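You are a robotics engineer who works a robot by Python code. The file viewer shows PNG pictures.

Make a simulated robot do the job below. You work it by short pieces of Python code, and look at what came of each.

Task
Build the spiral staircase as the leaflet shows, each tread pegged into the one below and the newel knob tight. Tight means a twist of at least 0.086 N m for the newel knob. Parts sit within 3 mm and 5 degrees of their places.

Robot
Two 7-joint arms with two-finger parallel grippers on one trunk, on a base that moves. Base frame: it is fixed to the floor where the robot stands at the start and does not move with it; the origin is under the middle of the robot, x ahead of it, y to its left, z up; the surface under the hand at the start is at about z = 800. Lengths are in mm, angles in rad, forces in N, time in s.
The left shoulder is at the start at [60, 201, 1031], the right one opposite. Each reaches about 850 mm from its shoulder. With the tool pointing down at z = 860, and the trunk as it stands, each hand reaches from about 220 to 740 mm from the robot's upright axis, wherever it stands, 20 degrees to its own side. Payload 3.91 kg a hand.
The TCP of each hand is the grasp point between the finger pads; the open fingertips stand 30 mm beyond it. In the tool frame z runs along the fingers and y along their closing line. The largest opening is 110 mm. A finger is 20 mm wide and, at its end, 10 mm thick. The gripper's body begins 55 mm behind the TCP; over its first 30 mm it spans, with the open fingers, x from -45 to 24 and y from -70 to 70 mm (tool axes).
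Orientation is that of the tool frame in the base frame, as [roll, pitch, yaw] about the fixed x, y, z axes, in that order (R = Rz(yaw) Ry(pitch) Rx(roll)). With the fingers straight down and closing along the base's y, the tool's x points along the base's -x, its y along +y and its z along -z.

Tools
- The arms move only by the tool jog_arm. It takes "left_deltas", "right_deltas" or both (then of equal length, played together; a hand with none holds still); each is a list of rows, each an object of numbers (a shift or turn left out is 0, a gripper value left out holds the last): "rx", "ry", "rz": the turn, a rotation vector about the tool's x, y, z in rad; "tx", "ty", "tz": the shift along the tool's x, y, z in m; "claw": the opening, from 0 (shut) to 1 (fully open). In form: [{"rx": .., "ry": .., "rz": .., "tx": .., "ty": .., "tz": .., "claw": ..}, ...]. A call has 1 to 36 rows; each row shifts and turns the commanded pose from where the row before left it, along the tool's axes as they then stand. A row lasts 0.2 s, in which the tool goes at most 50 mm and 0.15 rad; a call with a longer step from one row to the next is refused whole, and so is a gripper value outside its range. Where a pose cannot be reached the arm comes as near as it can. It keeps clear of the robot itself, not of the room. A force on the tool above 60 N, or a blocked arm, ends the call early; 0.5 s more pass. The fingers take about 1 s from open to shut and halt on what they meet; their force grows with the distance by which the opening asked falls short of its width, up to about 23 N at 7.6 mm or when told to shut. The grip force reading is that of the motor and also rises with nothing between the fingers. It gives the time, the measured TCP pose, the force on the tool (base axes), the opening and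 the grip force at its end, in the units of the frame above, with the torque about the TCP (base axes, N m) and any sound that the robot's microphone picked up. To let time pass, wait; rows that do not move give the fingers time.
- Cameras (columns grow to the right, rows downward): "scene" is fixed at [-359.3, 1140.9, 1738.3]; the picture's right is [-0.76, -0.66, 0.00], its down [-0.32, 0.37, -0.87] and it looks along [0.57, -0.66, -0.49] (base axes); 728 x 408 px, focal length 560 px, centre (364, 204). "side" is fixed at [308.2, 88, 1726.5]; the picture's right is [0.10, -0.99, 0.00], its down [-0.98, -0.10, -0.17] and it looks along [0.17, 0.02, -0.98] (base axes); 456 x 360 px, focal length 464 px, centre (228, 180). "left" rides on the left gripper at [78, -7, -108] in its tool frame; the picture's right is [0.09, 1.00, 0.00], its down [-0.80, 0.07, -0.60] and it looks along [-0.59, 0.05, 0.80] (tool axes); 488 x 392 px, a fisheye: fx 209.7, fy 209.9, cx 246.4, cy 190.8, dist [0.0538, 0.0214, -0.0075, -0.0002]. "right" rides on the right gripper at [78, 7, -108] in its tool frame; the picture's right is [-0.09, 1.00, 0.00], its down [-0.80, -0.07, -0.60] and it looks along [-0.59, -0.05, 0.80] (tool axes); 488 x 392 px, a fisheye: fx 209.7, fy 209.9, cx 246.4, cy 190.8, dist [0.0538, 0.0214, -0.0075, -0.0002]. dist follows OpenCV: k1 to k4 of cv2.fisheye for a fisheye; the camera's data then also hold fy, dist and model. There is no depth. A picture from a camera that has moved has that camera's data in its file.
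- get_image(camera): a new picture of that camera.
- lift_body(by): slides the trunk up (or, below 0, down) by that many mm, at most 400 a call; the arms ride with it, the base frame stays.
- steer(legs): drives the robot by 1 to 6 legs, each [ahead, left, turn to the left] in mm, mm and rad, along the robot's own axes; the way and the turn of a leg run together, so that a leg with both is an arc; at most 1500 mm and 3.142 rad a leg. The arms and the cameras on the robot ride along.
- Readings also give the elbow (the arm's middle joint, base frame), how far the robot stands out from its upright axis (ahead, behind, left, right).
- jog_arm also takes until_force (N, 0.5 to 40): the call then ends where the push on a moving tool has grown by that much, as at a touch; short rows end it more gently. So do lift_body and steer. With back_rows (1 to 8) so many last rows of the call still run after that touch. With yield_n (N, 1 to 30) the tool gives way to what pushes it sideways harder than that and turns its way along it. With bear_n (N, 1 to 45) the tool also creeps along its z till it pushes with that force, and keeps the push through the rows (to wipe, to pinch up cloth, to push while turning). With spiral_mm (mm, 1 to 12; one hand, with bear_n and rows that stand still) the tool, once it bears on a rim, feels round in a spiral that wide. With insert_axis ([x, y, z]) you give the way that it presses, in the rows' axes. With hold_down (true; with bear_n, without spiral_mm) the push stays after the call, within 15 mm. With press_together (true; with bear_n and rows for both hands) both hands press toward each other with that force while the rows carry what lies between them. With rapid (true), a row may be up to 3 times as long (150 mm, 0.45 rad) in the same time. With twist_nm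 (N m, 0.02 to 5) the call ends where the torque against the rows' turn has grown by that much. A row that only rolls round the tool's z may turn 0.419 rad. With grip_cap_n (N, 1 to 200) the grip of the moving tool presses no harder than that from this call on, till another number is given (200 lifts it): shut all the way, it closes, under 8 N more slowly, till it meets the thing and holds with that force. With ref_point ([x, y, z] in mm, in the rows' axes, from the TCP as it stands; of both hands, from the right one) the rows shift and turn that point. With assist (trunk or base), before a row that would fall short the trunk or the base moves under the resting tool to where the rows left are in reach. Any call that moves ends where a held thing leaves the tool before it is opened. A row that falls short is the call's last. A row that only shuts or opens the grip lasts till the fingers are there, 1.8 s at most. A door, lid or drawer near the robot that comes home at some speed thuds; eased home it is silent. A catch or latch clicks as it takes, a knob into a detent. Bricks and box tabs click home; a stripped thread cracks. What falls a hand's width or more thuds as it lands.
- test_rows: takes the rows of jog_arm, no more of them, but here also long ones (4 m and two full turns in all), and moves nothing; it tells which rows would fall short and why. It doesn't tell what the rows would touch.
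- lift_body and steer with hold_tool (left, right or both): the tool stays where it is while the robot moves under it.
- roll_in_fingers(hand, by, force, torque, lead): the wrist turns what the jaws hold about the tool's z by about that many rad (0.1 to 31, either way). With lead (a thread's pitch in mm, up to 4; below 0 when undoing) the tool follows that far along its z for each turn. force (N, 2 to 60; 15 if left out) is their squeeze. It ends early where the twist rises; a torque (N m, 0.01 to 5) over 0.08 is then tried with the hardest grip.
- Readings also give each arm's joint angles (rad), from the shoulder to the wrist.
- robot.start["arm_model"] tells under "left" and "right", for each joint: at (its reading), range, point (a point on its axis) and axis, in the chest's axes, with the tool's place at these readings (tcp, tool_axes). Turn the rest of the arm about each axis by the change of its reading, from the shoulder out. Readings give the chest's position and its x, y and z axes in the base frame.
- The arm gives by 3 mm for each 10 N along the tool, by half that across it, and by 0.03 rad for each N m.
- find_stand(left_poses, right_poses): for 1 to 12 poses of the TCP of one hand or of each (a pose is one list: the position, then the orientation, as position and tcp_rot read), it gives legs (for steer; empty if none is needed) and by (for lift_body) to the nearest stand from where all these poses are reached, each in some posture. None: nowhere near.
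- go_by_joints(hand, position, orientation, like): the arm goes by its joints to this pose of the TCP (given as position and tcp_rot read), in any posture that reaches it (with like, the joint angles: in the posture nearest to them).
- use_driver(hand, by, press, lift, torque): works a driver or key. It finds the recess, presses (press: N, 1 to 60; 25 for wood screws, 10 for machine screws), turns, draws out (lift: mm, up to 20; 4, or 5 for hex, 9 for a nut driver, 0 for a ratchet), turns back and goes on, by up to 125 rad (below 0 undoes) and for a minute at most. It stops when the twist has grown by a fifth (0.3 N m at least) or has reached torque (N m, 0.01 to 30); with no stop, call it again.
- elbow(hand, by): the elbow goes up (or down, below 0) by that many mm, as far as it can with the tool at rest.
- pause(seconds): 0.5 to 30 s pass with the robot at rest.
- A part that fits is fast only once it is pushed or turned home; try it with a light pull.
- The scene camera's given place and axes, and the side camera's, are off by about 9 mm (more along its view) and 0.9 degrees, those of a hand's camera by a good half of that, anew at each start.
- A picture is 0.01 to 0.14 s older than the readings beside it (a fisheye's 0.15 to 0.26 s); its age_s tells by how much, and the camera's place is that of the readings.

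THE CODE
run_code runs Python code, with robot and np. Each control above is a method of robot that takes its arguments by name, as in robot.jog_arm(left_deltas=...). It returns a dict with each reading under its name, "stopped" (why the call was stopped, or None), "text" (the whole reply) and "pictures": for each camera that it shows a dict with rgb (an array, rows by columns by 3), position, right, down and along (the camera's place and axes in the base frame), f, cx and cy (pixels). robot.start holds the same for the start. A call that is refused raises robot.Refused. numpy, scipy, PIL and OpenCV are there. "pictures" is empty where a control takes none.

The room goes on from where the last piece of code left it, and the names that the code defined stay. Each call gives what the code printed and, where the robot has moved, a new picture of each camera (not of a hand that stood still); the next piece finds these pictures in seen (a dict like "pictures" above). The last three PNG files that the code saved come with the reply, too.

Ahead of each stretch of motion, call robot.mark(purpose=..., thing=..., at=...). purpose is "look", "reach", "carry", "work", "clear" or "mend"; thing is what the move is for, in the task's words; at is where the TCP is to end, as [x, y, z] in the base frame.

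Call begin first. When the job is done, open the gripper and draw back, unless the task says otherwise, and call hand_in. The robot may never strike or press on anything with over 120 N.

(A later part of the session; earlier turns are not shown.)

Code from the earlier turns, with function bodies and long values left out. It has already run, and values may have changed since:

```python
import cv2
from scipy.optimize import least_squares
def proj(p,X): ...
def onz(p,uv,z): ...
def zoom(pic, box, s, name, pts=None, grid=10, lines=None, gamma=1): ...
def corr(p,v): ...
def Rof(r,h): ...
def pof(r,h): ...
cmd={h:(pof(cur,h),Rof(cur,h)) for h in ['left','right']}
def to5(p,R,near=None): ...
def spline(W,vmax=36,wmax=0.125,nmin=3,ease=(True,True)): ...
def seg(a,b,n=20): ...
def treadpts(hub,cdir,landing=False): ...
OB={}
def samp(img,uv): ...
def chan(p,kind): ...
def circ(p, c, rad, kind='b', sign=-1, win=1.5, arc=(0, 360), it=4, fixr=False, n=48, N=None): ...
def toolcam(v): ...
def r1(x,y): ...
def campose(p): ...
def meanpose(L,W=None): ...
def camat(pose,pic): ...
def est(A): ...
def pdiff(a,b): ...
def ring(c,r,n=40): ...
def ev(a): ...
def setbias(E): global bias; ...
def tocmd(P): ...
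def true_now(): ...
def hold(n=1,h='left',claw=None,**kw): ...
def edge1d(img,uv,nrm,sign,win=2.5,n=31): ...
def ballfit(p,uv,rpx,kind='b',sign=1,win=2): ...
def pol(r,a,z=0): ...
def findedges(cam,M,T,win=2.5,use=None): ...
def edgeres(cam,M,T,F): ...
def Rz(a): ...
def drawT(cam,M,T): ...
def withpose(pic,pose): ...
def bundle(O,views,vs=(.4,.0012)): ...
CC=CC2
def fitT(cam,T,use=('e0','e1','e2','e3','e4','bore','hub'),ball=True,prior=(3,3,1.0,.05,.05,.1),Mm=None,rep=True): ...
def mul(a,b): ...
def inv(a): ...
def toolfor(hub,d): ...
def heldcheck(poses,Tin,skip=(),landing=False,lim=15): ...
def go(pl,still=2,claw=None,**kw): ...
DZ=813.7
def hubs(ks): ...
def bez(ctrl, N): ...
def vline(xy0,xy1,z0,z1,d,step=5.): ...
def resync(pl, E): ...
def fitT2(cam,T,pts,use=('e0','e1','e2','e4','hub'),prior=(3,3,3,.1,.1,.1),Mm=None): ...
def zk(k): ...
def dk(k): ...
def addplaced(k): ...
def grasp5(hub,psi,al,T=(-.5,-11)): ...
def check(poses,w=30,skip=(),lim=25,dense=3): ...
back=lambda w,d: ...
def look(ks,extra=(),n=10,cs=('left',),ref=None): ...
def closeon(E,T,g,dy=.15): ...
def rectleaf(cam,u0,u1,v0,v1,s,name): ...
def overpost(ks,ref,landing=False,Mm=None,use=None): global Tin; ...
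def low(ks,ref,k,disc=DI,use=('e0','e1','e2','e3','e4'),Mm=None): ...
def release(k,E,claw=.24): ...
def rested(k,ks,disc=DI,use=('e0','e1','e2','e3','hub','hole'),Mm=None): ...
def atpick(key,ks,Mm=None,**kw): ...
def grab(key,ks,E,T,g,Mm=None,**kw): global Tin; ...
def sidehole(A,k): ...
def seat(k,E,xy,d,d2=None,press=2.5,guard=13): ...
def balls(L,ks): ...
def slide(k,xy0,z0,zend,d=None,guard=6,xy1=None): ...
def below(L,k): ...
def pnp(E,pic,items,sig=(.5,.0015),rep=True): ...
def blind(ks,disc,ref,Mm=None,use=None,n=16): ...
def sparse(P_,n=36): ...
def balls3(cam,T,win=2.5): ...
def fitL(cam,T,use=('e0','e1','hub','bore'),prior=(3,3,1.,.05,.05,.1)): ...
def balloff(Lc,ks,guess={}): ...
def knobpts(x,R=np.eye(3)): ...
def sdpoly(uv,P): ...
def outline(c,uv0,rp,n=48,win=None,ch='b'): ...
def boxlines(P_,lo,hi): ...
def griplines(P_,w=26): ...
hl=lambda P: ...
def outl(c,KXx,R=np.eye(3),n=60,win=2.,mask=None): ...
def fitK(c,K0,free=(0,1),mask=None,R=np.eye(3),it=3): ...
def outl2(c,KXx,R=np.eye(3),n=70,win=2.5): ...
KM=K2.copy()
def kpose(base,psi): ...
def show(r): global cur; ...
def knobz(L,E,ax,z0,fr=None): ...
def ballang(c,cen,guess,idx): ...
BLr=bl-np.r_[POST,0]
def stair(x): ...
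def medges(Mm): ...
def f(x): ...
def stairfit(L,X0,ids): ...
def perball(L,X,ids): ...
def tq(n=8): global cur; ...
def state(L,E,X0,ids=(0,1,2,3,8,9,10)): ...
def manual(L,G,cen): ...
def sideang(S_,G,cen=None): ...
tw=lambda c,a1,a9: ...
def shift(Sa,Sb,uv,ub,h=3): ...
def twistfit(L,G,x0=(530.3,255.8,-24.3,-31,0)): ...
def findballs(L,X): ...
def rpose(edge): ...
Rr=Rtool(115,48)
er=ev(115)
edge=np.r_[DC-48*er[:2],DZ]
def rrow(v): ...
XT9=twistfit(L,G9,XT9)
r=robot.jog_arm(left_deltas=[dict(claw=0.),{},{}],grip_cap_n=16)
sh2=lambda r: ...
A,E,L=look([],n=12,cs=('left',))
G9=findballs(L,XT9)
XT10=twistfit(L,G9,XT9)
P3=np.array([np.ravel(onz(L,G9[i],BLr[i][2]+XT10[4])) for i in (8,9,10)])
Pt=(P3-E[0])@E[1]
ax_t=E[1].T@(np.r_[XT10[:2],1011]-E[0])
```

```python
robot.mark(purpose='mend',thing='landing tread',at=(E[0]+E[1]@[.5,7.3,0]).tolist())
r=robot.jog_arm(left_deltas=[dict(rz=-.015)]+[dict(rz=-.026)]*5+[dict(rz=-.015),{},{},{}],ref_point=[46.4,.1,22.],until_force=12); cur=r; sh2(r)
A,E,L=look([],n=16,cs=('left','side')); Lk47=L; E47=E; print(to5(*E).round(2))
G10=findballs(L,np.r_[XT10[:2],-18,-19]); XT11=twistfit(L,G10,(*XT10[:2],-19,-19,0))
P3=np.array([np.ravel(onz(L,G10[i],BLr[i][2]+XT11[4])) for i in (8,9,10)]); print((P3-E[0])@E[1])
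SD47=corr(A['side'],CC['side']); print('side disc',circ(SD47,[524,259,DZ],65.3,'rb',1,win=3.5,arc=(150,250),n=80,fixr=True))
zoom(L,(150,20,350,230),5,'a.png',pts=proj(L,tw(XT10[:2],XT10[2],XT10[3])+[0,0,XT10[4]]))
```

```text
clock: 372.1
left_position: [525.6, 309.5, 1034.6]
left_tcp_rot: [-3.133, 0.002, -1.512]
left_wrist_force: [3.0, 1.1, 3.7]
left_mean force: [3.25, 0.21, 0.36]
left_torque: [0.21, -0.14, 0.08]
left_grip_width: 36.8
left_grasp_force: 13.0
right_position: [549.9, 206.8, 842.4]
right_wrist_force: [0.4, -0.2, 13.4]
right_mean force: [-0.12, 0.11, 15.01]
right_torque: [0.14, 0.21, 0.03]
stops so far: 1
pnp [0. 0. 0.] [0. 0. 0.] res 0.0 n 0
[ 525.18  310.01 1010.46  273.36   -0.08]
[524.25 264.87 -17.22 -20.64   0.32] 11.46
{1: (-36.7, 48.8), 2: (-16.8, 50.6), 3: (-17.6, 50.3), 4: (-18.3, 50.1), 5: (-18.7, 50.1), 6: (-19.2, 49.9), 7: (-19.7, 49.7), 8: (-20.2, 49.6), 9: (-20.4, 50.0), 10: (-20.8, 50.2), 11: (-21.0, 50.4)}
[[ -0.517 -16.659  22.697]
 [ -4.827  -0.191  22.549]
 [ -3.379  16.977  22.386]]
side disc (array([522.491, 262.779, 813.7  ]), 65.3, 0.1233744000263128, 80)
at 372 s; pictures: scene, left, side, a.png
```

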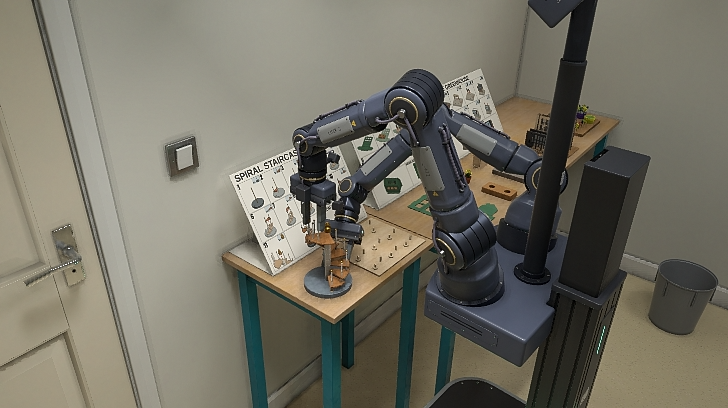

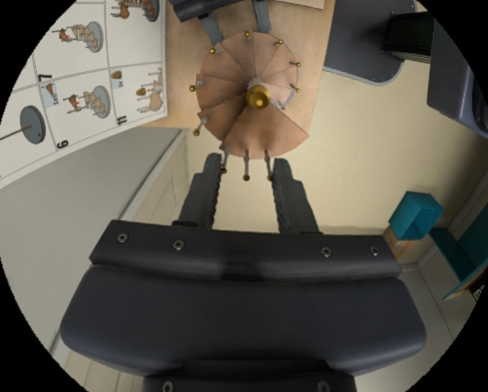

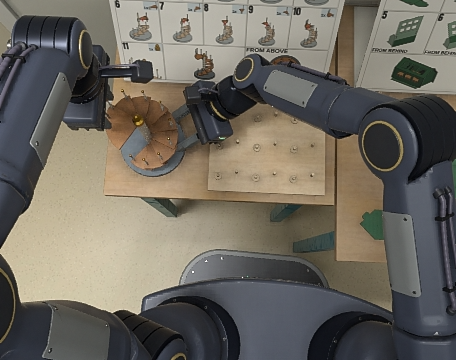

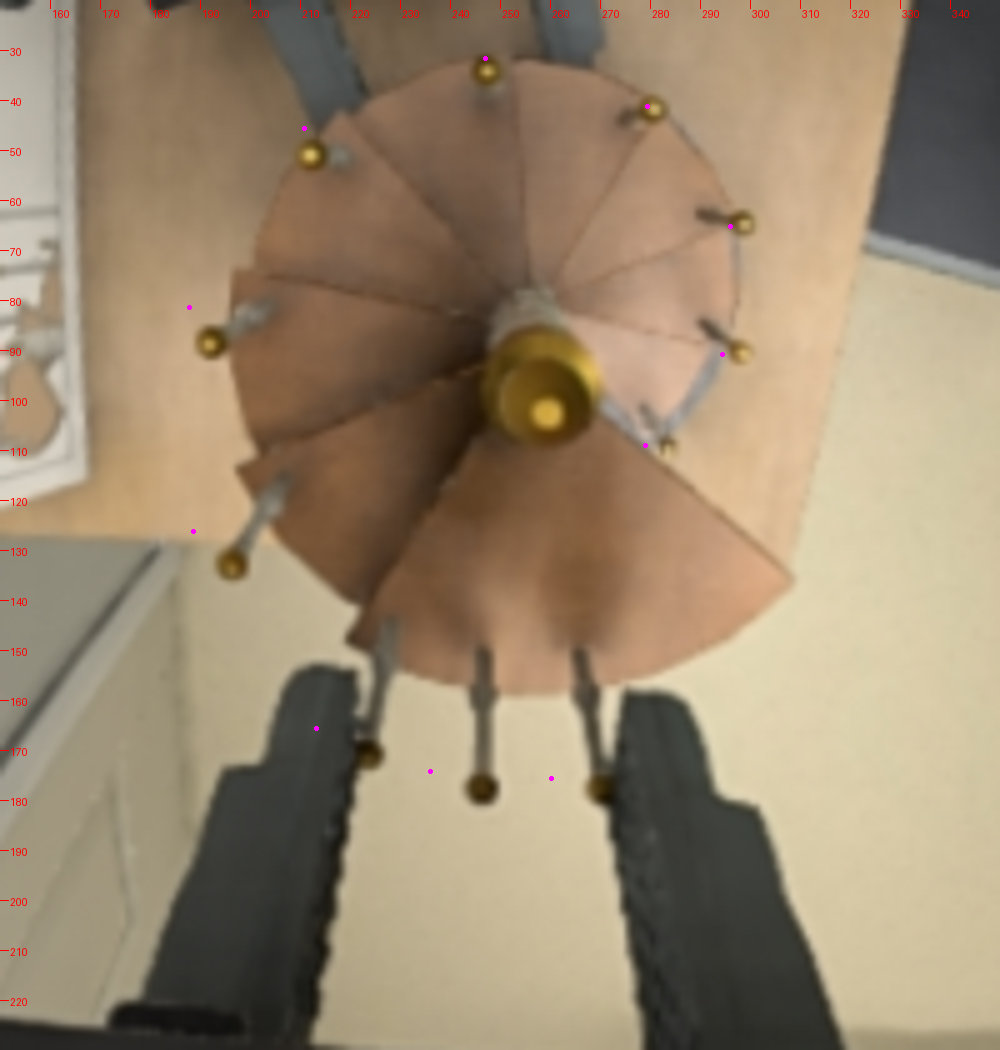

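```python
robot.mark(purpose='clear',thing='landing tread',at=E[0].tolist())
r=robot.jog_arm(left_deltas=[dict(rz=.02),dict(claw=.44)],ref_point=[46.4,.1,22.]); cur=r; sh2(r)
A,E,L=look([],n=14,cs=('left',)); Lk48=L; E48=E; print(to5(*E).round(2))
def findballs2(L,X):
    G={}
    for i,uv in enumerate(proj(L,tw(X[:2],X[2],X[3])+[0,0,X[4]])):
        c=uv
        for it in range(2): c=ballfit(L,c,2.6*L['f']/np.linalg.norm(stair([530,255,-25])[i]-L['position']),win=3-it)[0]
        if np.linalg.norm(c-uv)<5: G[i]=c
    return G
G10=findballs(L,np.r_[XT11[:2],-16,-22]); G10.pop(0); XT12=twistfit(L,G10,(*XT11[:2],-16,-22,0)); XT12=twistfit(L,findballs2(L,XT12),XT12)
K_,o_=knobz(L,E,XT12[:2],967.3)
```

```text
clock: 373.2
left_position: [524.4, 310.8, 1034.8]
left_tcp_rot: [-3.132, 0.002, -1.533]
left_wrist_force: [0.0, 0.1, -0.7]
left_torque: [0.0, -0.02, -0.02]
left_grip_width: 48.0
left_grasp_force: 0.0
right_position: [549.6, 206.6, 842.3]
right_wrist_force: [0.5, -0.2, 14.4]
right_torque: [0.13, 0.2, -0.01]
stops so far: 1
pnp [0. 0. 0.] [0. 0. 0.] res 0.0 n 0
[ 524.3   310.15 1010.85  272.2    -0.15]
[524.23 266.71 -15.44 -21.54   0.33] 0.34
{2: (-16.5, 50.2), 3: (-17.2, 50.3), 4: (-17.9, 50.2), 5: (-18.3, 50.0), 6: (-19.0, 50.0), 7: (-19.8, 49.9), 8: (-20.6, 50.0), 9: (-21.5, 50.0), 10: (-21.6, 49.8), 11: (-21.7, 50.2)}
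[524.26 266.71 -15.52 -21.5    0.3 ] 0.36
{1: (-15.6, 49.7), 2: (-16.5, 50.3), 3: (-17.2, 50.3), 4: (-18.0, 50.2), 5: (-18.3, 50.0), 6: (-19.0, 50.0), 7: (-19.8, 49.9), 8: (-20.5, 50.0), 9: (-21.5, 50.0), 10: (-21.6, 49.8), 11: (-21.7, 50.2)}
knob [523.71 266.68 967.21] bias -0.14 in tool [43.52  2.66 67.5 ]
at 373 s; pictures: scene, left, side
```

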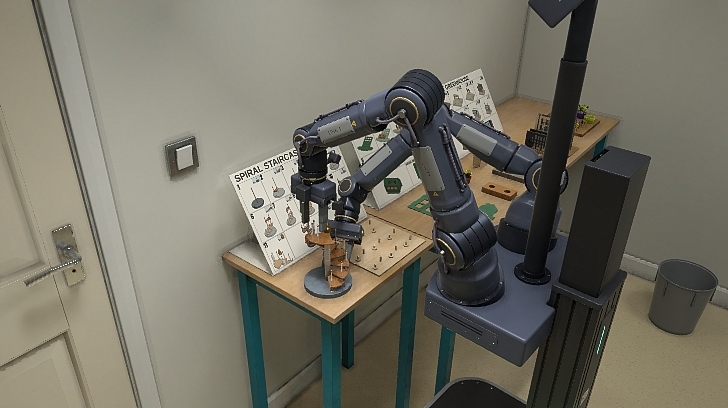

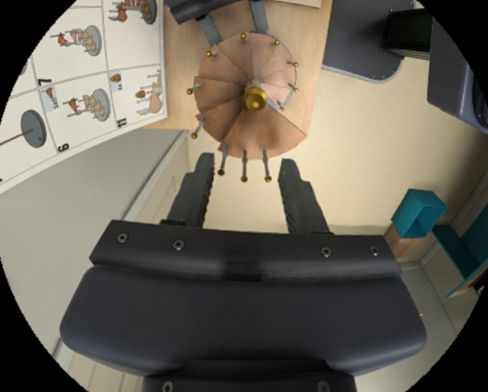

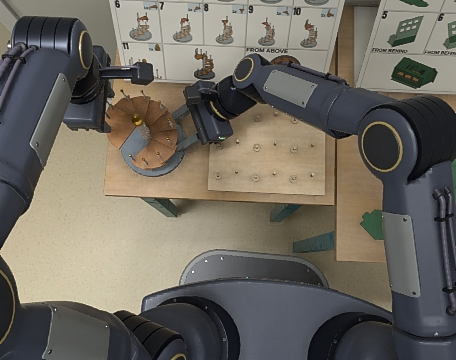

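```python
cmd['left']=(E[0].copy(),E[1].copy()); setbias(E); w0=to5(*E,near=272)
AXS=np.array([524.0,265.3]); 
for k in range(1,10): OB['s%d'%k]=treadpts([*AXS,zk(k)],dk(k)-15.5-6*(k-1)/8,k==9)
OB['knob']=np.vstack(knobpts(np.r_[AXS,967.3,KM[3:]])); OB['post']=seg(np.r_[AXS,DZ],np.r_[AXS,976],30)
gk2=np.r_[AXS,976.3,262,0]
W=[w0,w0+[0,0,14,0,0],w0+[0,-3,30,-1,0],np.r_[AXS+[0,5],1040,264,0],gk2+[0,0,30,0,0],gk2]
pl=spline(W,vmax=16); n=len(pl); print(n); ws=[to5(*p) for p in pl]; print(np.round(ws,1))
cl=[.44 if w[1]>303 else .26 for w in ws]; print(cl)
print(check([E]+pl[:4],w=48,lim=15,dense=5)); print(check(pl[3:8],w=48,lim=15,dense=5)); print(check(pl[7:],w=29,lim=15,dense=5))
robot.mark(purpose='mend',thing='newel knob',at=pl[-1][0].tolist())
r=go(pl,claw=cl,still=3); sh2(r)
A,E,L=look([],n=16,cs=('left',),ref=pl[-1]); Lk49=L; E49=E; print(to5(*E).round(2))
K_,o_=knobz(L,E,AXS,967.3)
K4=KM.copy(); K4[2]=967.4
def f(x):
    y=K4.copy(); y[:2]=x[:2]; a,b=knobpts(y); return np.minimum(sdpoly(o_,proj(L,a)),sdpoly(o_,proj(L,b)))-x[2]
s=least_squares(f,[*AXS,0],loss='cauchy',f_scale=.4); print('knob at z 967.4',s.x.round(2),(E[1].T@(np.r_[s.x[:2],967.4]-E[0])).round(2))
zoom(L,(160,50,340,230),5.5,'a.png',pts=np.vstack([o_,proj(L,tw(AXS,-15.5,-21.5))]))
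```

```text
11
[[ 524.3  310.1 1013.7  272.2   -0.1]
 [ 524.3  309.7 1020.9  272.1   -0.1]
 [ 524.3  306.7 1031.9  271.3   -0.1]
 [ 524.2  294.8 1038.9  268.8   -0.1]
 [ 524.1  280.9 1036.3  266.    -0. ]
 [ 524.   271.5 1025.8  263.8   -0. ]
 [ 524.   267.5 1012.1  262.7   -0. ]
 [ 524.   265.9  997.8  262.2   -0. ]
 [ 524.   265.4  986.3  262.    -0. ]
 [ 524.   265.3  979.2  262.    -0. ]
 [ 524.   265.3  976.3  262.     0. ]]
[0.44, 0.44, 0.44, 0.26, 0.26, 0.26, 0.26, 0.26, 0.26, 0.26, 0.26]
s8/tip 13.6@0.0; s9/tip 5.6@0.0

post/tip 14.5@2.8; s9/tip 3.6@3.0; knob/tip 5.6@2.6; knob/fing 11.6@3.0
t 376.0 left w5 [524.65 264.47 976.5  261.68  -0.11] err [ 0.8 -0.9  0.2] [ 0.17  0.36 -0.32] F [0.6, 0.3, 0.5] T [0.02, 0.03, 0.03] w 28.5 g 0.0 q [-0.26  0.35 -0.36  1.86 -0.28  0.95  1.51] chest 1080.5 ["left joints allow a turn about the tool's z of: [4.887, -2.618]", 'stops so far: 1']
clock: 376.0
left_position: [524.8, 264.4, 1000.5]
left_tcp_rot: [3.135, 0.002, -1.716]
left_wrist_force: [0.6, 0.3, 0.5]
left_mean force: [-0.04, -0.03, 0.02]
left_torque: [0.02, 0.03, 0.03]
left_grip_width: 28.5
left_grasp_force: 0.0
right_position: [549.7, 206.5, 842.3]
right_wrist_force: [0.5, 0.5, 14.5]
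right_mean force: [0.1, 0.14, 14.82]
right_torque: [0.21, 0.15, 0.01]
stops so far: 1
pnp [0. 0. 0.] [0. 0. 0.] res 0.0 n 0
[524.5  265.15 975.85 261.8   -0.06]
knob [524.37 265.25 968.97] bias -0.18 in tool [-0.07  0.11 30.88]
knob at z 967.4 [524.42 266.2    0.  ] [-1.02  0.19 32.45]
at 376 s; pictures: scene, left, side, a.png
```

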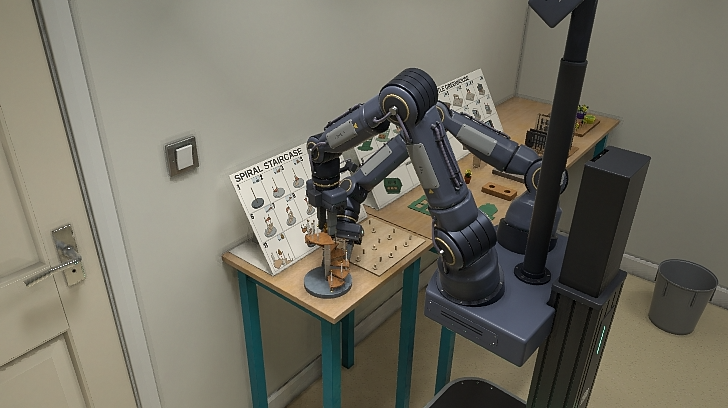

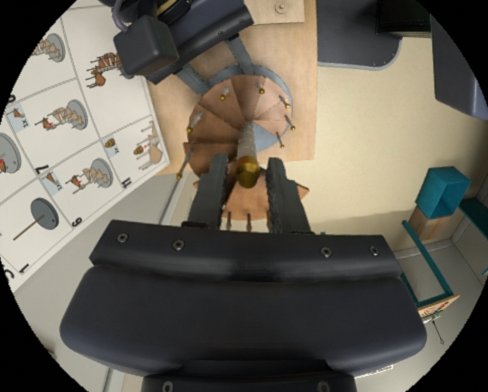

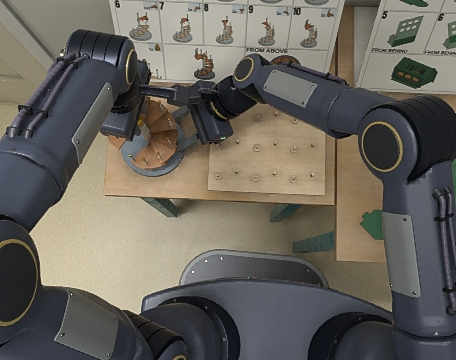

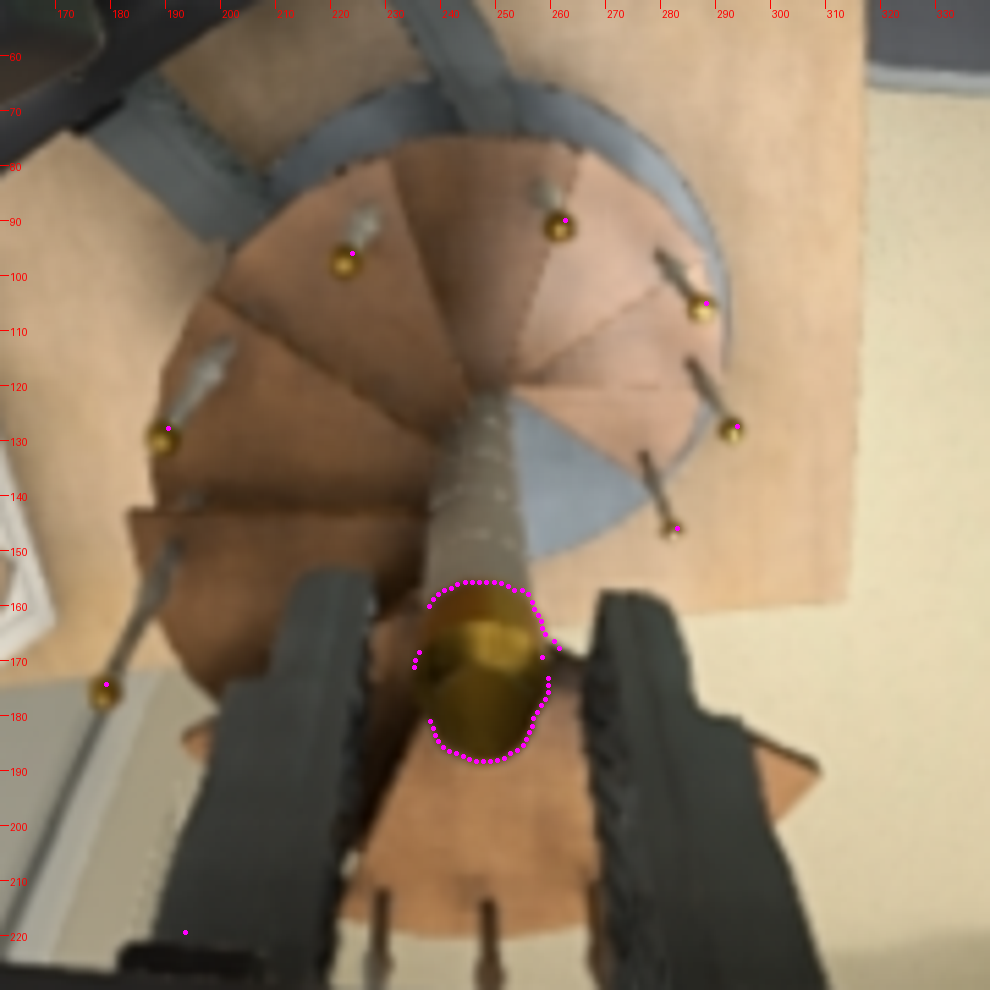

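```python
robot.mark(purpose='mend',thing='newel knob',at=E[0].tolist())
r=robot.jog_arm(left_deltas=[dict(tx=-.0003),dict(claw=0.),dict(tz=.0016),dict(rz=-.02)]+[dict(rz=-.04)]*4+[{},{}],grip_cap_n=200); cur=r; sh2(r)
A,E,L=look([],n=14,cs=('left',)); Lk50=L; E50=E; print(to5(*E).round(2))
G11={0:(282.4,146),1:(293,128),2:(287.6,106),3:(261.6,91.3),4:(222.6,97.6),5:(189.5,129.6),6:(179,175.8)}
X49=twistfit(Lk49,G11,(524,266,-15.5,-21.5,0))
def fb(L,X,ids,h=7):
    im=L['rgb'].astype(float); y=cv2.GaussianBlur((im[...,1]+8)/(im[...,2]+16),(0,0),1.3); G={}
    for i in ids:
        u0,v0=proj(L,tw(X[:2],X[2],X[3])[i])[0].astype(int); w=y[v0-h:v0+h+1,u0-h:u0+h+1]; j=np.unravel_index(w.argmax(),w.shape); c=np.array([u0-h+j[1]+.5,v0-h+j[0]+.5])
        for it in range(2): c=ballfit(L,c,2.6*L['f']/np.linalg.norm(stair([530,255,-25])[i]-L['position']),win=2.5)[0]
        G[i]=c
    return G
G12=fb(L,X49+[0,0,2,4,0],range(7)); X50=twistfit(L,G12,X49)
zoom(L,(160,50,340,230),5.5,'a.png',pts=np.vstack([proj(L,tw(X49[:2],X49[2],X49[3]))]))
```

```text
clock: 378.3
left_position: [524.7, 264.8, 1000.5]
left_tcp_rot: [3.133, 0.0, -1.541]
left_wrist_force: [-2.5, -0.6, 4.4]
left_mean force: [-2.79, -0.81, 4.42]
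left_torque: [-0.01, 0.01, -0.07]
left_grip_width: 17.2
left_grasp_force: 23.0
right_position: [549.6, 206.4, 842.3]
right_wrist_force: [0.4, 0.4, 14.6]
right_mean force: [0.12, 0.14, 14.39]
right_torque: [0.18, 0.19, -0.03]
stops so far: 1
pnp [0. 0. 0.] [0. 0. 0.] res 0.0 n 0
[524.24 265.37 976.45 271.7    0.02]
[524.82 266.54 -15.65 -20.56  -0.4 ] 0.25
{1: (-15.4, 49.4), 2: (-15.9, 49.7), 3: (-16.9, 50.1), 4: (-17.6, 50.0), 5: (-18.1, 49.9), 6: (-18.8, 49.9), 7: (-19.7, 49.8)}
[524.37 266.49 -15.46 -21.11   0.48] 0.29
{1: (-15.6, 50.1), 2: (-16.3, 49.9), 3: (-17.3, 50.1), 4: (-17.8, 49.9), 5: (-18.1, 49.8), 6: (-18.6, 49.9), 7: (-19.6, 50.0)}
at 378 s; pictures: scene, left, side, a.png
```

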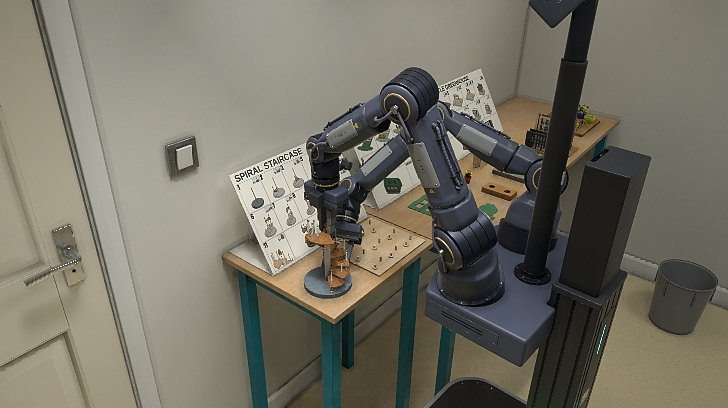

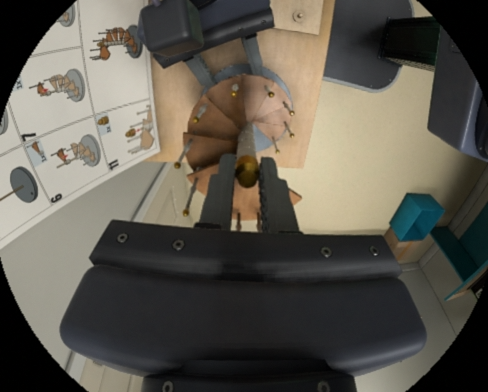

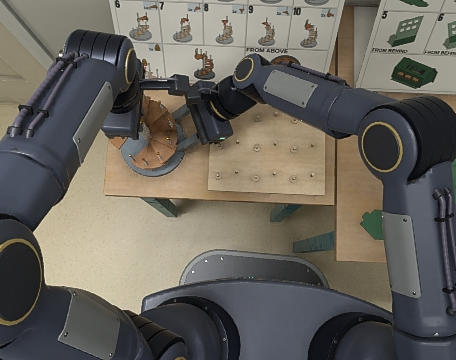

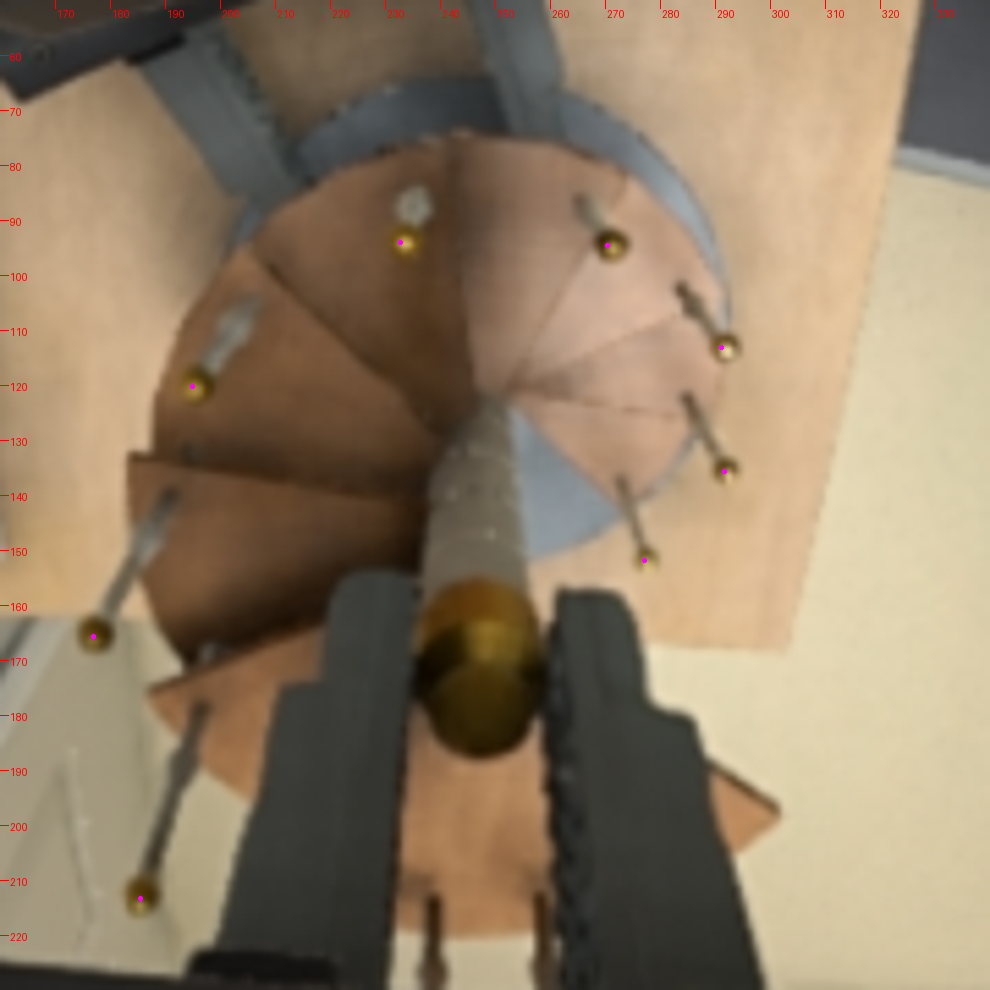

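```python
d=E[1].T@np.array([-.4,-.1,0])/1000
r=robot.jog_arm(left_deltas=[dict(rz=-.03,tx=float(d[0]),ty=float(d[1]))]+[dict(rz=-.054)]*5+[{},{}]); cur=r; sh2(r)
R_=tq(4)
A,E,L=look([],n=14,cs=('left',)); Lk51=L; E51=E; print(to5(*E).round(2))
G12=fb(L,X50+[0,0,1,3,0],range(8)); X51=twistfit(L,G12,X50)
zoom(L,(160,50,340,230),5.5,'a.png',pts=np.vstack([proj(L,tw(X50[:2],X50[2],X50[3]))]))
```

```text
clock: 380.0
left_position: [525.0, 265.1, 999.3]
left_tcp_rot: [3.138, -0.002, -1.239]
left_wrist_force: [-1.8, -0.8, 1.3]
left_mean force: [-0.94, -0.1, 1.69]
left_torque: [0.0, 0.0, -0.15]
left_grip_width: 16.3
left_grasp_force: 22.8
right_position: [549.7, 206.4, 842.3]
right_wrist_force: [0.8, -0.8, 14.7]
right_mean force: [0.06, 0.13, 14.8]
right_torque: [0.18, 0.16, -0.01]
stops so far: 1
Tz [-0.15 -0.14 -0.07  0.  ] mean [-0.018  0.005 -0.09 ] F [-0.02 -0.23  2.36] [ 0.23 -0.4   1.77]
pnp [0. 0. 0.] [0. 0. 0.] res 0.0 n 0
[524.34 265.33 975.   289.29   0.06]
[523.9  266.6  -13.63 -22.38   0.  ] 12.29
{1: (4.1, 40.1), 2: (-16.0, 49.4), 3: (-16.7, 49.9), 4: (-17.3, 49.9), 5: (-18.0, 50.1), 6: (-18.6, 50.1), 7: (-20.2, 50.2), 8: (-21.4, 49.6)}
at 382 s; pictures: scene, left, side, a.png
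```

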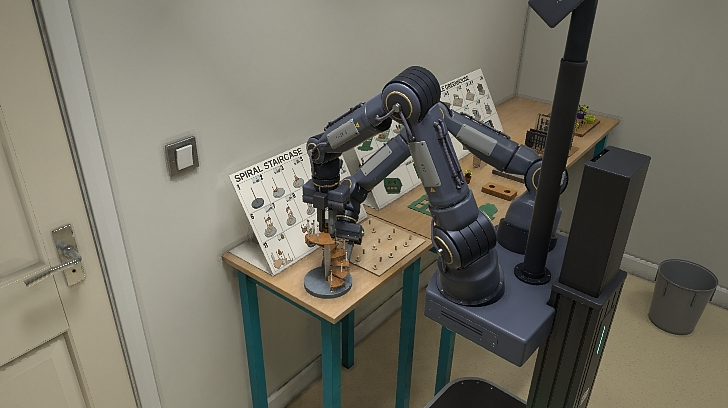

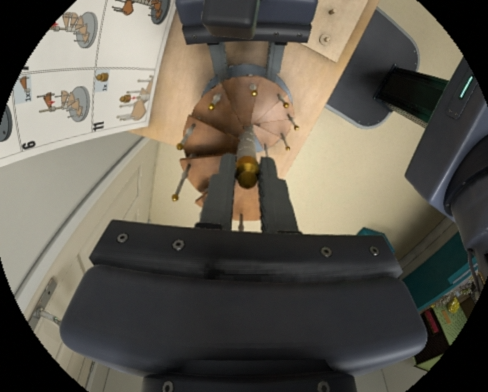

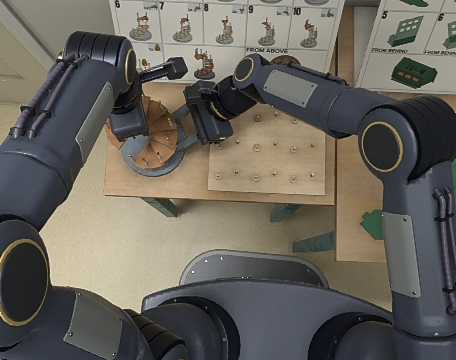

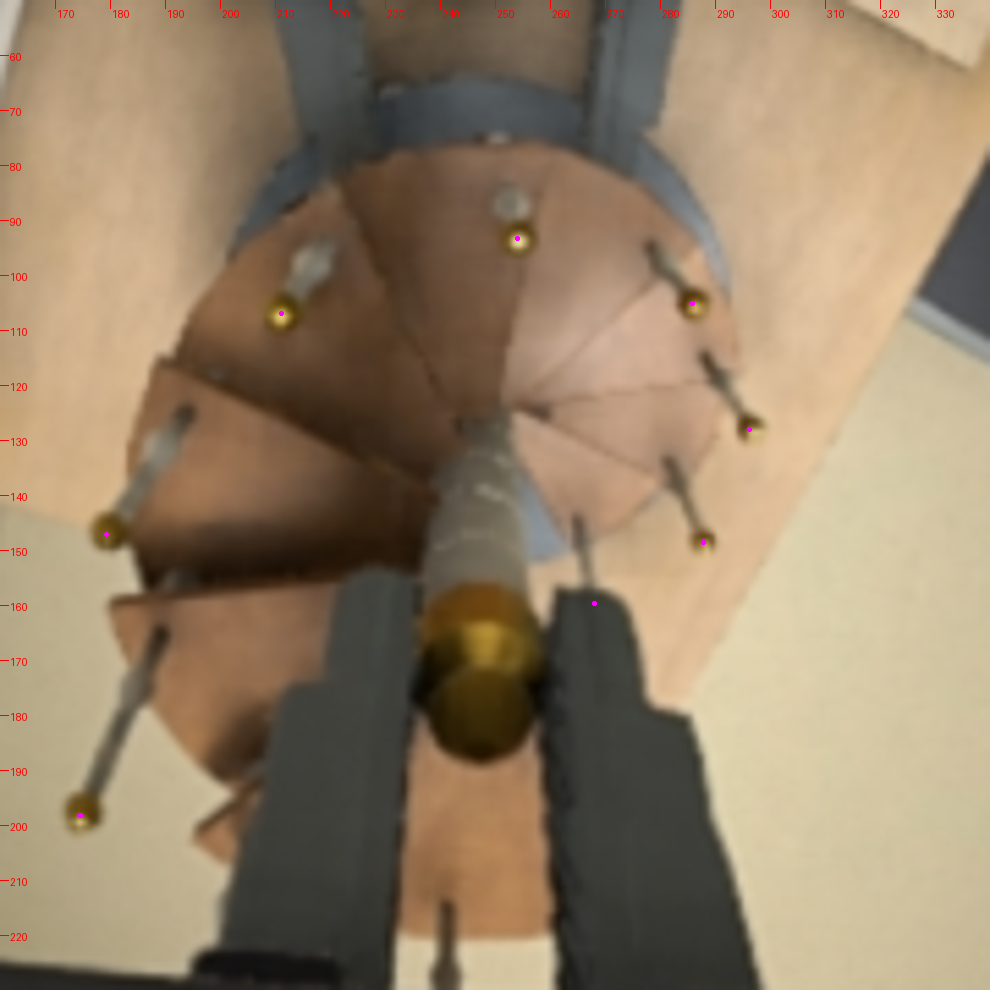

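```python
r=robot.jog_arm(left_deltas=[dict(tz=-.0006,rz=-.03),dict(rz=-.07)]); cur=r; sh2(r)
r=robot.jog_arm(left_deltas=[dict(rz=-.12),dict(rz=-.13)]); cur=r; sh2(r)
R_=tq(4)
A,E,L=look([],n=14,cs=('left',)); Lk52=L; E52=E; print(to5(*E).round(2))
G12=fb(L,np.r_[X50[:2],-15,-20,0],range(1,8)); X52=twistfit(L,G12,X50)
zoom(L,(160,50,340,230),5.5,'a.png',pts=np.vstack([proj(L,tw(X50[:2],X50[2],X50[3]))]))
```

```text
clock: 382.7
left_position: [524.8, 265.6, 999.3]
left_tcp_rot: [3.135, 0.002, -1.142]
left_wrist_force: [0.6, 0.7, 2.5]
left_torque: [0.05, -0.04, -0.14]
left_grip_width: 16.9
left_grasp_force: 22.9
right_position: [549.7, 206.4, 842.3]
right_wrist_force: [-1.0, -0.4, 14.8]
right_torque: [0.15, 0.19, -0.02]
stops so far: 1
clock: 383.5
left_position: [524.9, 265.2, 999.1]
left_tcp_rot: [3.134, -0.002, -0.883]
left_wrist_force: [-0.5, 0.8, 1.8]
left_torque: [0.01, -0.03, -0.13]
left_grip_width: 17.3
left_grasp_force: 23.4
right_position: [549.7, 206.4, 842.3]
right_wrist_force: [0.3, 0.3, 15.1]
right_torque: [0.16, 0.2, 0.01]
stops so far: 1
Tz [-0.04 -0.1   0.03 -0.06] mean [ 0.005 -0.045 -0.042] F [-0.07  0.22  2.13] [ 0.34 -0.36  1.78]
pnp [0. 0. 0.] [0. 0. 0.] res 0.0 n 0
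[524.02 265.41 975.37 309.38   0.03]
[523.45 266.24 -15.37 -21.03  -0.07] 0.23
{2: (-16.1, 49.7), 3: (-16.8, 50.1), 4: (-17.5, 49.9), 5: (-18.3, 50.1), 6: (-18.8, 49.8), 7: (-19.5, 49.9), 8: (-20.6, 49.9)}
at 386 s; pictures: scene, left, side, a.png
```

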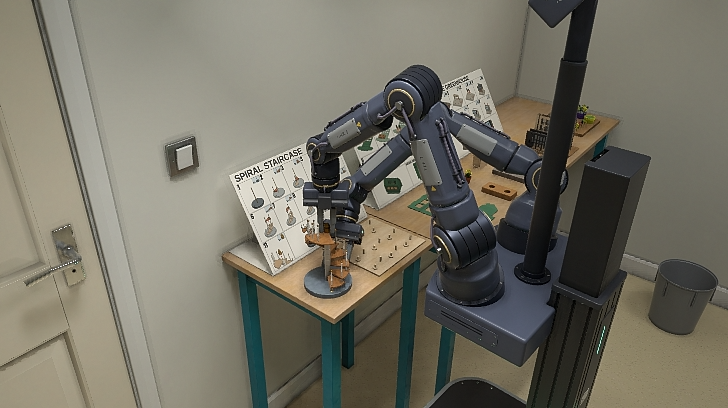

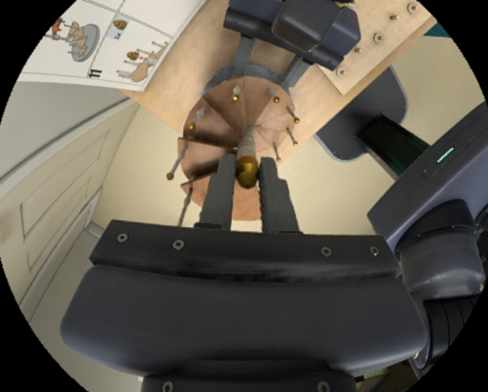

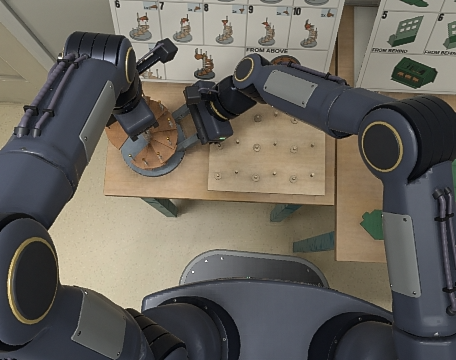

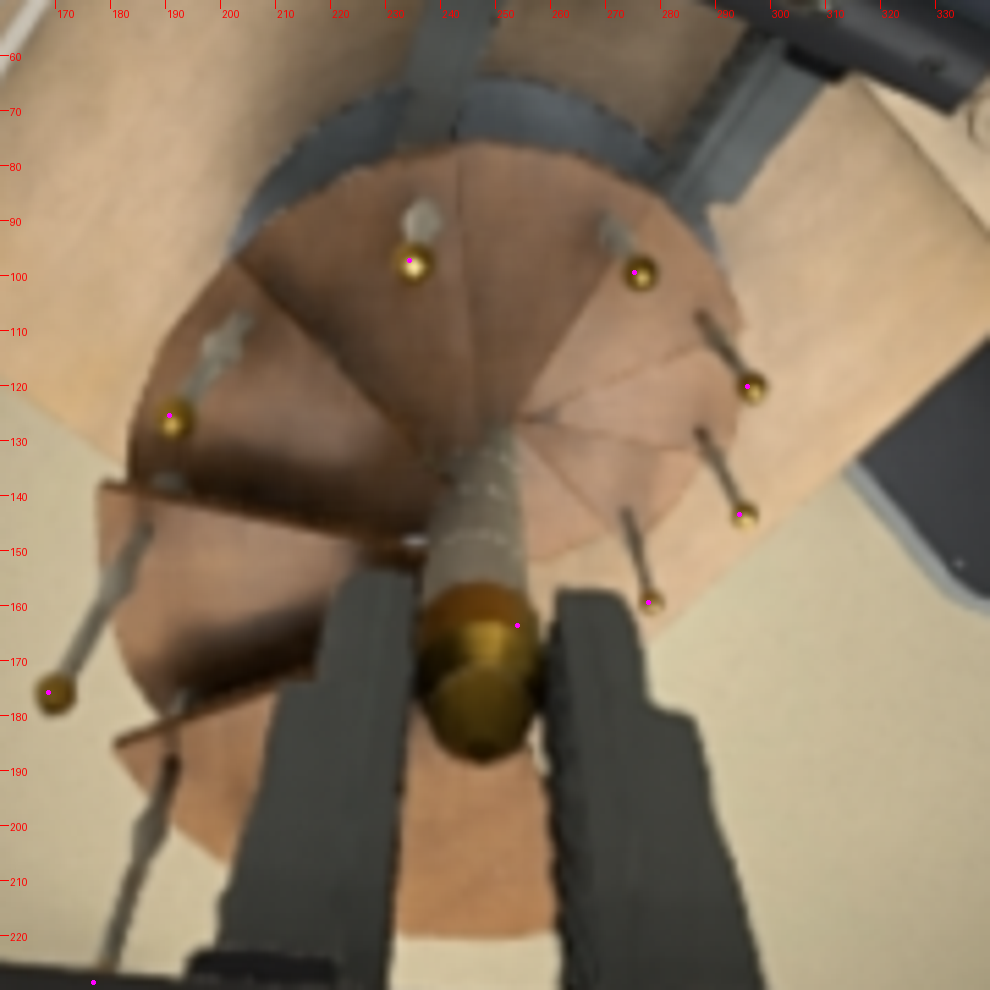

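```python
rows=[dict(tz=-.0005),dict(claw=.22),dict(rz=.2),dict(rz=.21),dict(tz=-.0012),dict(claw=0.),dict(tz=.0022),dict(tz=.0022),{},{}]
r=robot.jog_arm(left_deltas=rows); cur=r; sh2(r)
F=np.array(r['left_mean force']); R_=Rof(r,'left'); print(to5(pof(r,'left'),R_).round(1))
```

```text
clock: 388.7
left_position: [525.0, 264.7, 1001.4]
left_tcp_rot: [3.134, 0.001, -1.298]
left_wrist_force: [-1.8, 1.5, 13.1]
left_mean force: [-2.05, 1.17, 11.66]
left_torque: [0.0, 0.03, 0.0]
left_grip_width: 16.5
left_grasp_force: 22.7
right_position: [549.4, 206.3, 842.3]
right_wrist_force: [-0.1, 0.8, 14.8]
right_mean force: [0.02, 0.39, 14.51]
right_torque: [0.15, 0.16, -0.02]
stops so far: 1
[524.8 264.7 977.4 285.6  -0.1]
at 389 s; pictures: scene, left, side
```

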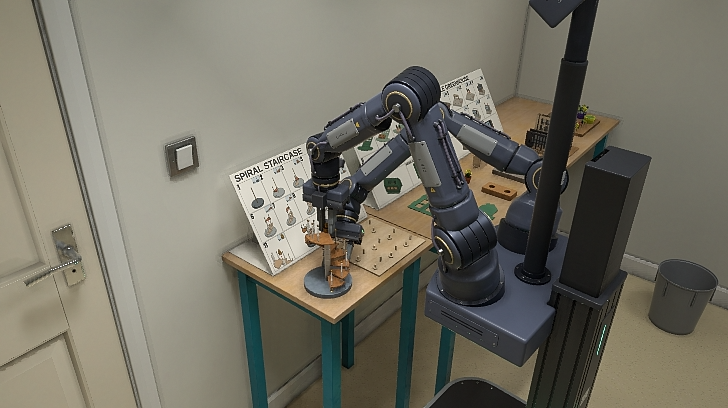

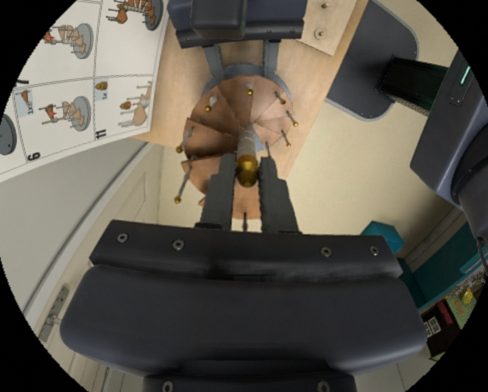

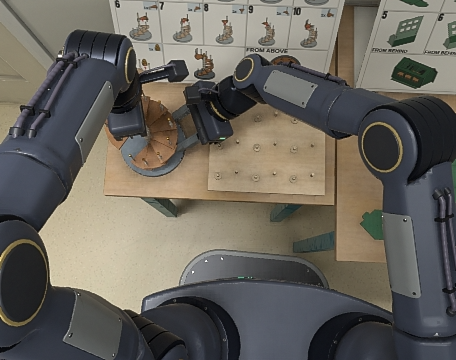

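```python
d=R_.T@np.r_[F[:2]*.14,0]/1000
r=robot.jog_arm(left_deltas=[dict(rz=-.03,tx=float(d[0]),ty=float(d[1]))]+[dict(rz=-.04)]*3); cur=r; sh2(r)
R_=tq(3); print(R_[-1]['left_grip_width'],R_[-1]['left_position'])
A,E,L=look([],n=14,cs=('left',)); Lk53=L; E53=E; print(to5(*E).round(2))
G12=fb(L,np.r_[X52[:2],-15,-20,0],range(1,8)); X53=twistfit(L,G12,X52)
zoom(L,(160,50,340,230),5.5,'a.png',pts=np.vstack([proj(L,tw(X52[:2],X52[2],X52[3]))]))
```

```text
clock: 389.8
left_position: [525.1, 264.0, 999.7]
left_tcp_rot: [3.132, 0.004, -1.15]
left_wrist_force: [-1.7, 0.7, 7.6]
left_torque: [-0.01, 0.0, -0.18]
left_grip_width: 16.6
left_grasp_force: 23.0
right_position: [549.7, 206.2, 842.3]
right_wrist_force: [0.1, 0.7, 15.9]
right_torque: [0.14, 0.2, 0.0]
stops so far: 1
Tz [-0.1  -0.12 -0.05] mean [ 0.027  0.017 -0.09 ] F [-1.9   0.42  8.06] [-2.22  0.76  8.72]
16.5 [525.2, 264.0, 999.7]
pnp [0. 0. 0.] [0. 0. 0.] res 0.0 n 0
[524.54 264.35 976.09 294.37  -0.23]
[524.14 265.59 -15.28 -20.96   0.33] 0.29
{2: (-15.9, 49.7), 3: (-16.8, 50.1), 4: (-17.8, 49.9), 5: (-18.2, 49.9), 6: (-18.6, 49.7), 7: (-19.3, 50.1), 8: (-20.0, 50.0)}
at 391 s; pictures: scene, left, side, a.png
```

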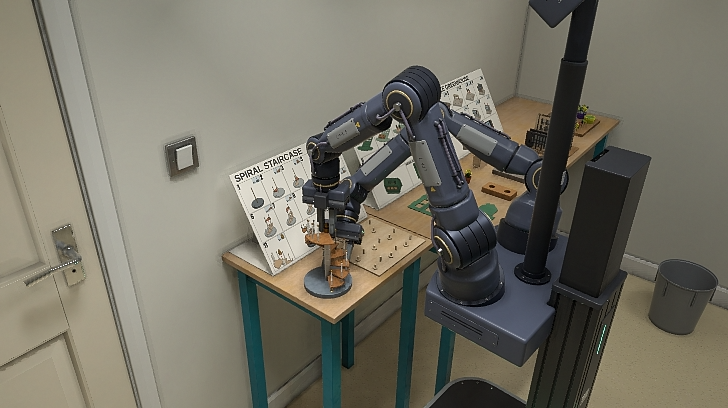

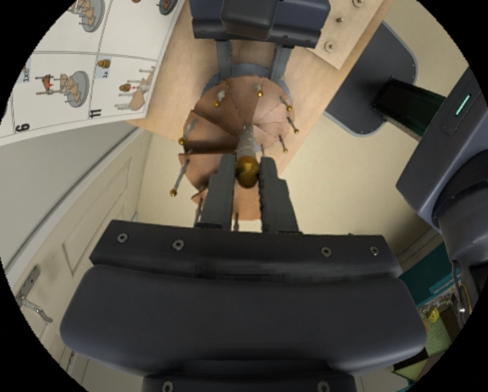

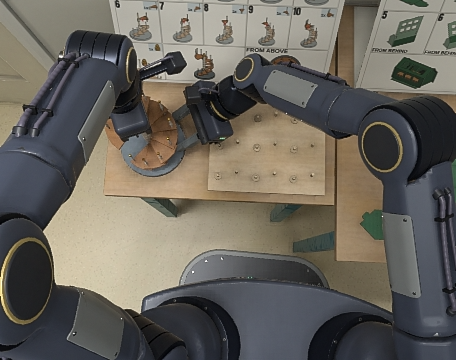

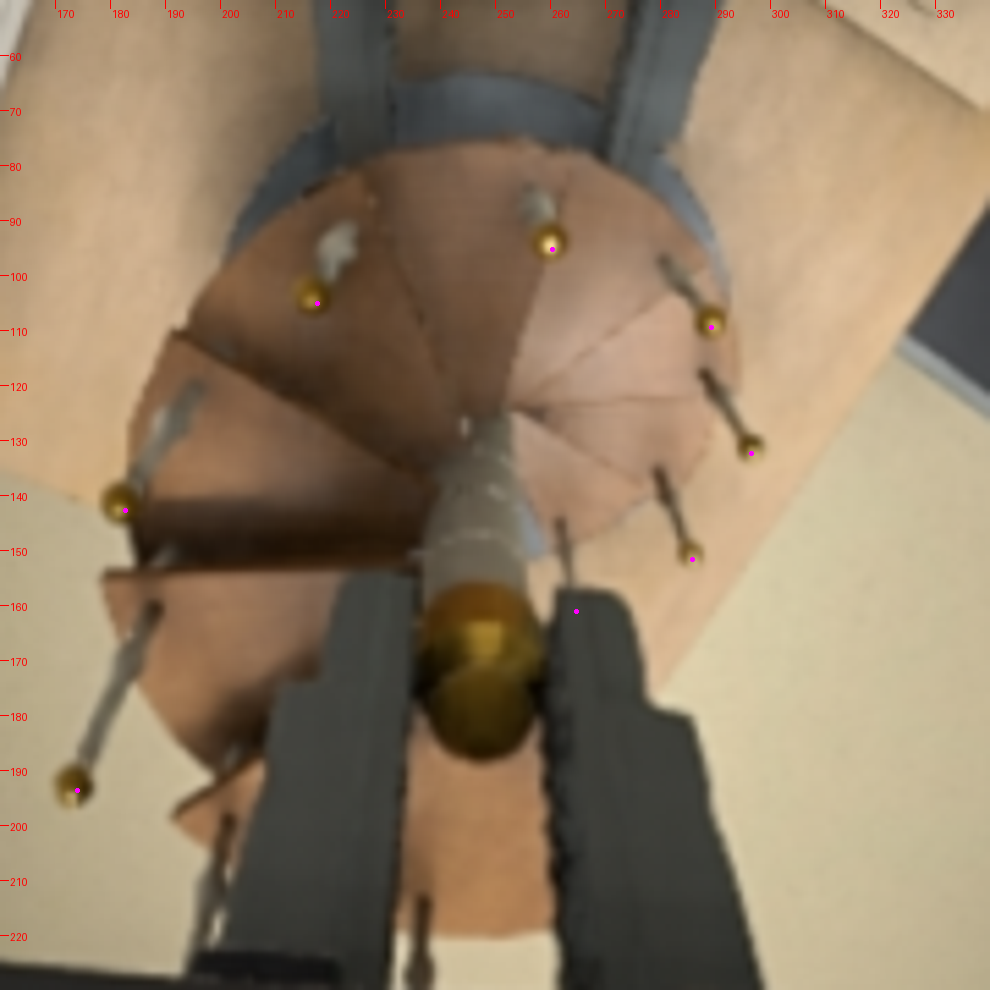

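```python
r=robot.jog_arm(left_deltas=[dict(rz=-.006,tz=-.0013),dict(rz=-.006,tz=-.0012)]+[dict(rz=-.006)]*28); cur=r; sh2(r)
R_=tq(3); print(R_[-1]['left_grip_width'],R_[-1]['left_position'])
A,E,L=look([],n=14,cs=('left',)); Lk54=L; E54=E; print(to5(*E).round(2))
G12=fb(L,np.r_[X53[:2],-15,-20,0],range(1,8)); X54=twistfit(L,G12,X53)
```

```text
clock: 397.4
left_position: [524.8, 264.4, 999.6]
left_tcp_rot: [3.133, -0.002, -0.978]
left_wrist_force: [0.9, -1.7, 1.5]
left_torque: [0.0, -0.06, -0.1]
left_grip_width: 17.0
left_grasp_force: 22.8
right_position: [549.7, 206.3, 842.3]
right_wrist_force: [-0.3, 0.3, 15.2]
right_torque: [0.18, 0.19, 0.06]
stops so far: 1
Tz [-0.09 -0.06 -0.03] mean [-0.033 -0.02  -0.06 ] F [ 1.   -0.14  1.97] [0.12 0.28 2.16]
17.0 [524.9, 264.2, 999.6]
pnp [0. 0. 0.] [0. 0. 0.] res 0.0 n 0
[523.78 265.01 975.91 304.57  -0.3 ]
[523.4  265.73 -15.89 -20.16   0.4 ] 0.59
{2: (-16.3, 49.8), 3: (-17.1, 50.0), 4: (-17.8, 49.9), 5: (-18.3, 49.9), 6: (-18.6, 49.8), 7: (-18.4, 50.1), 8: (-19.5, 49.9)}
at 399 s; pictures: scene, left, side
```

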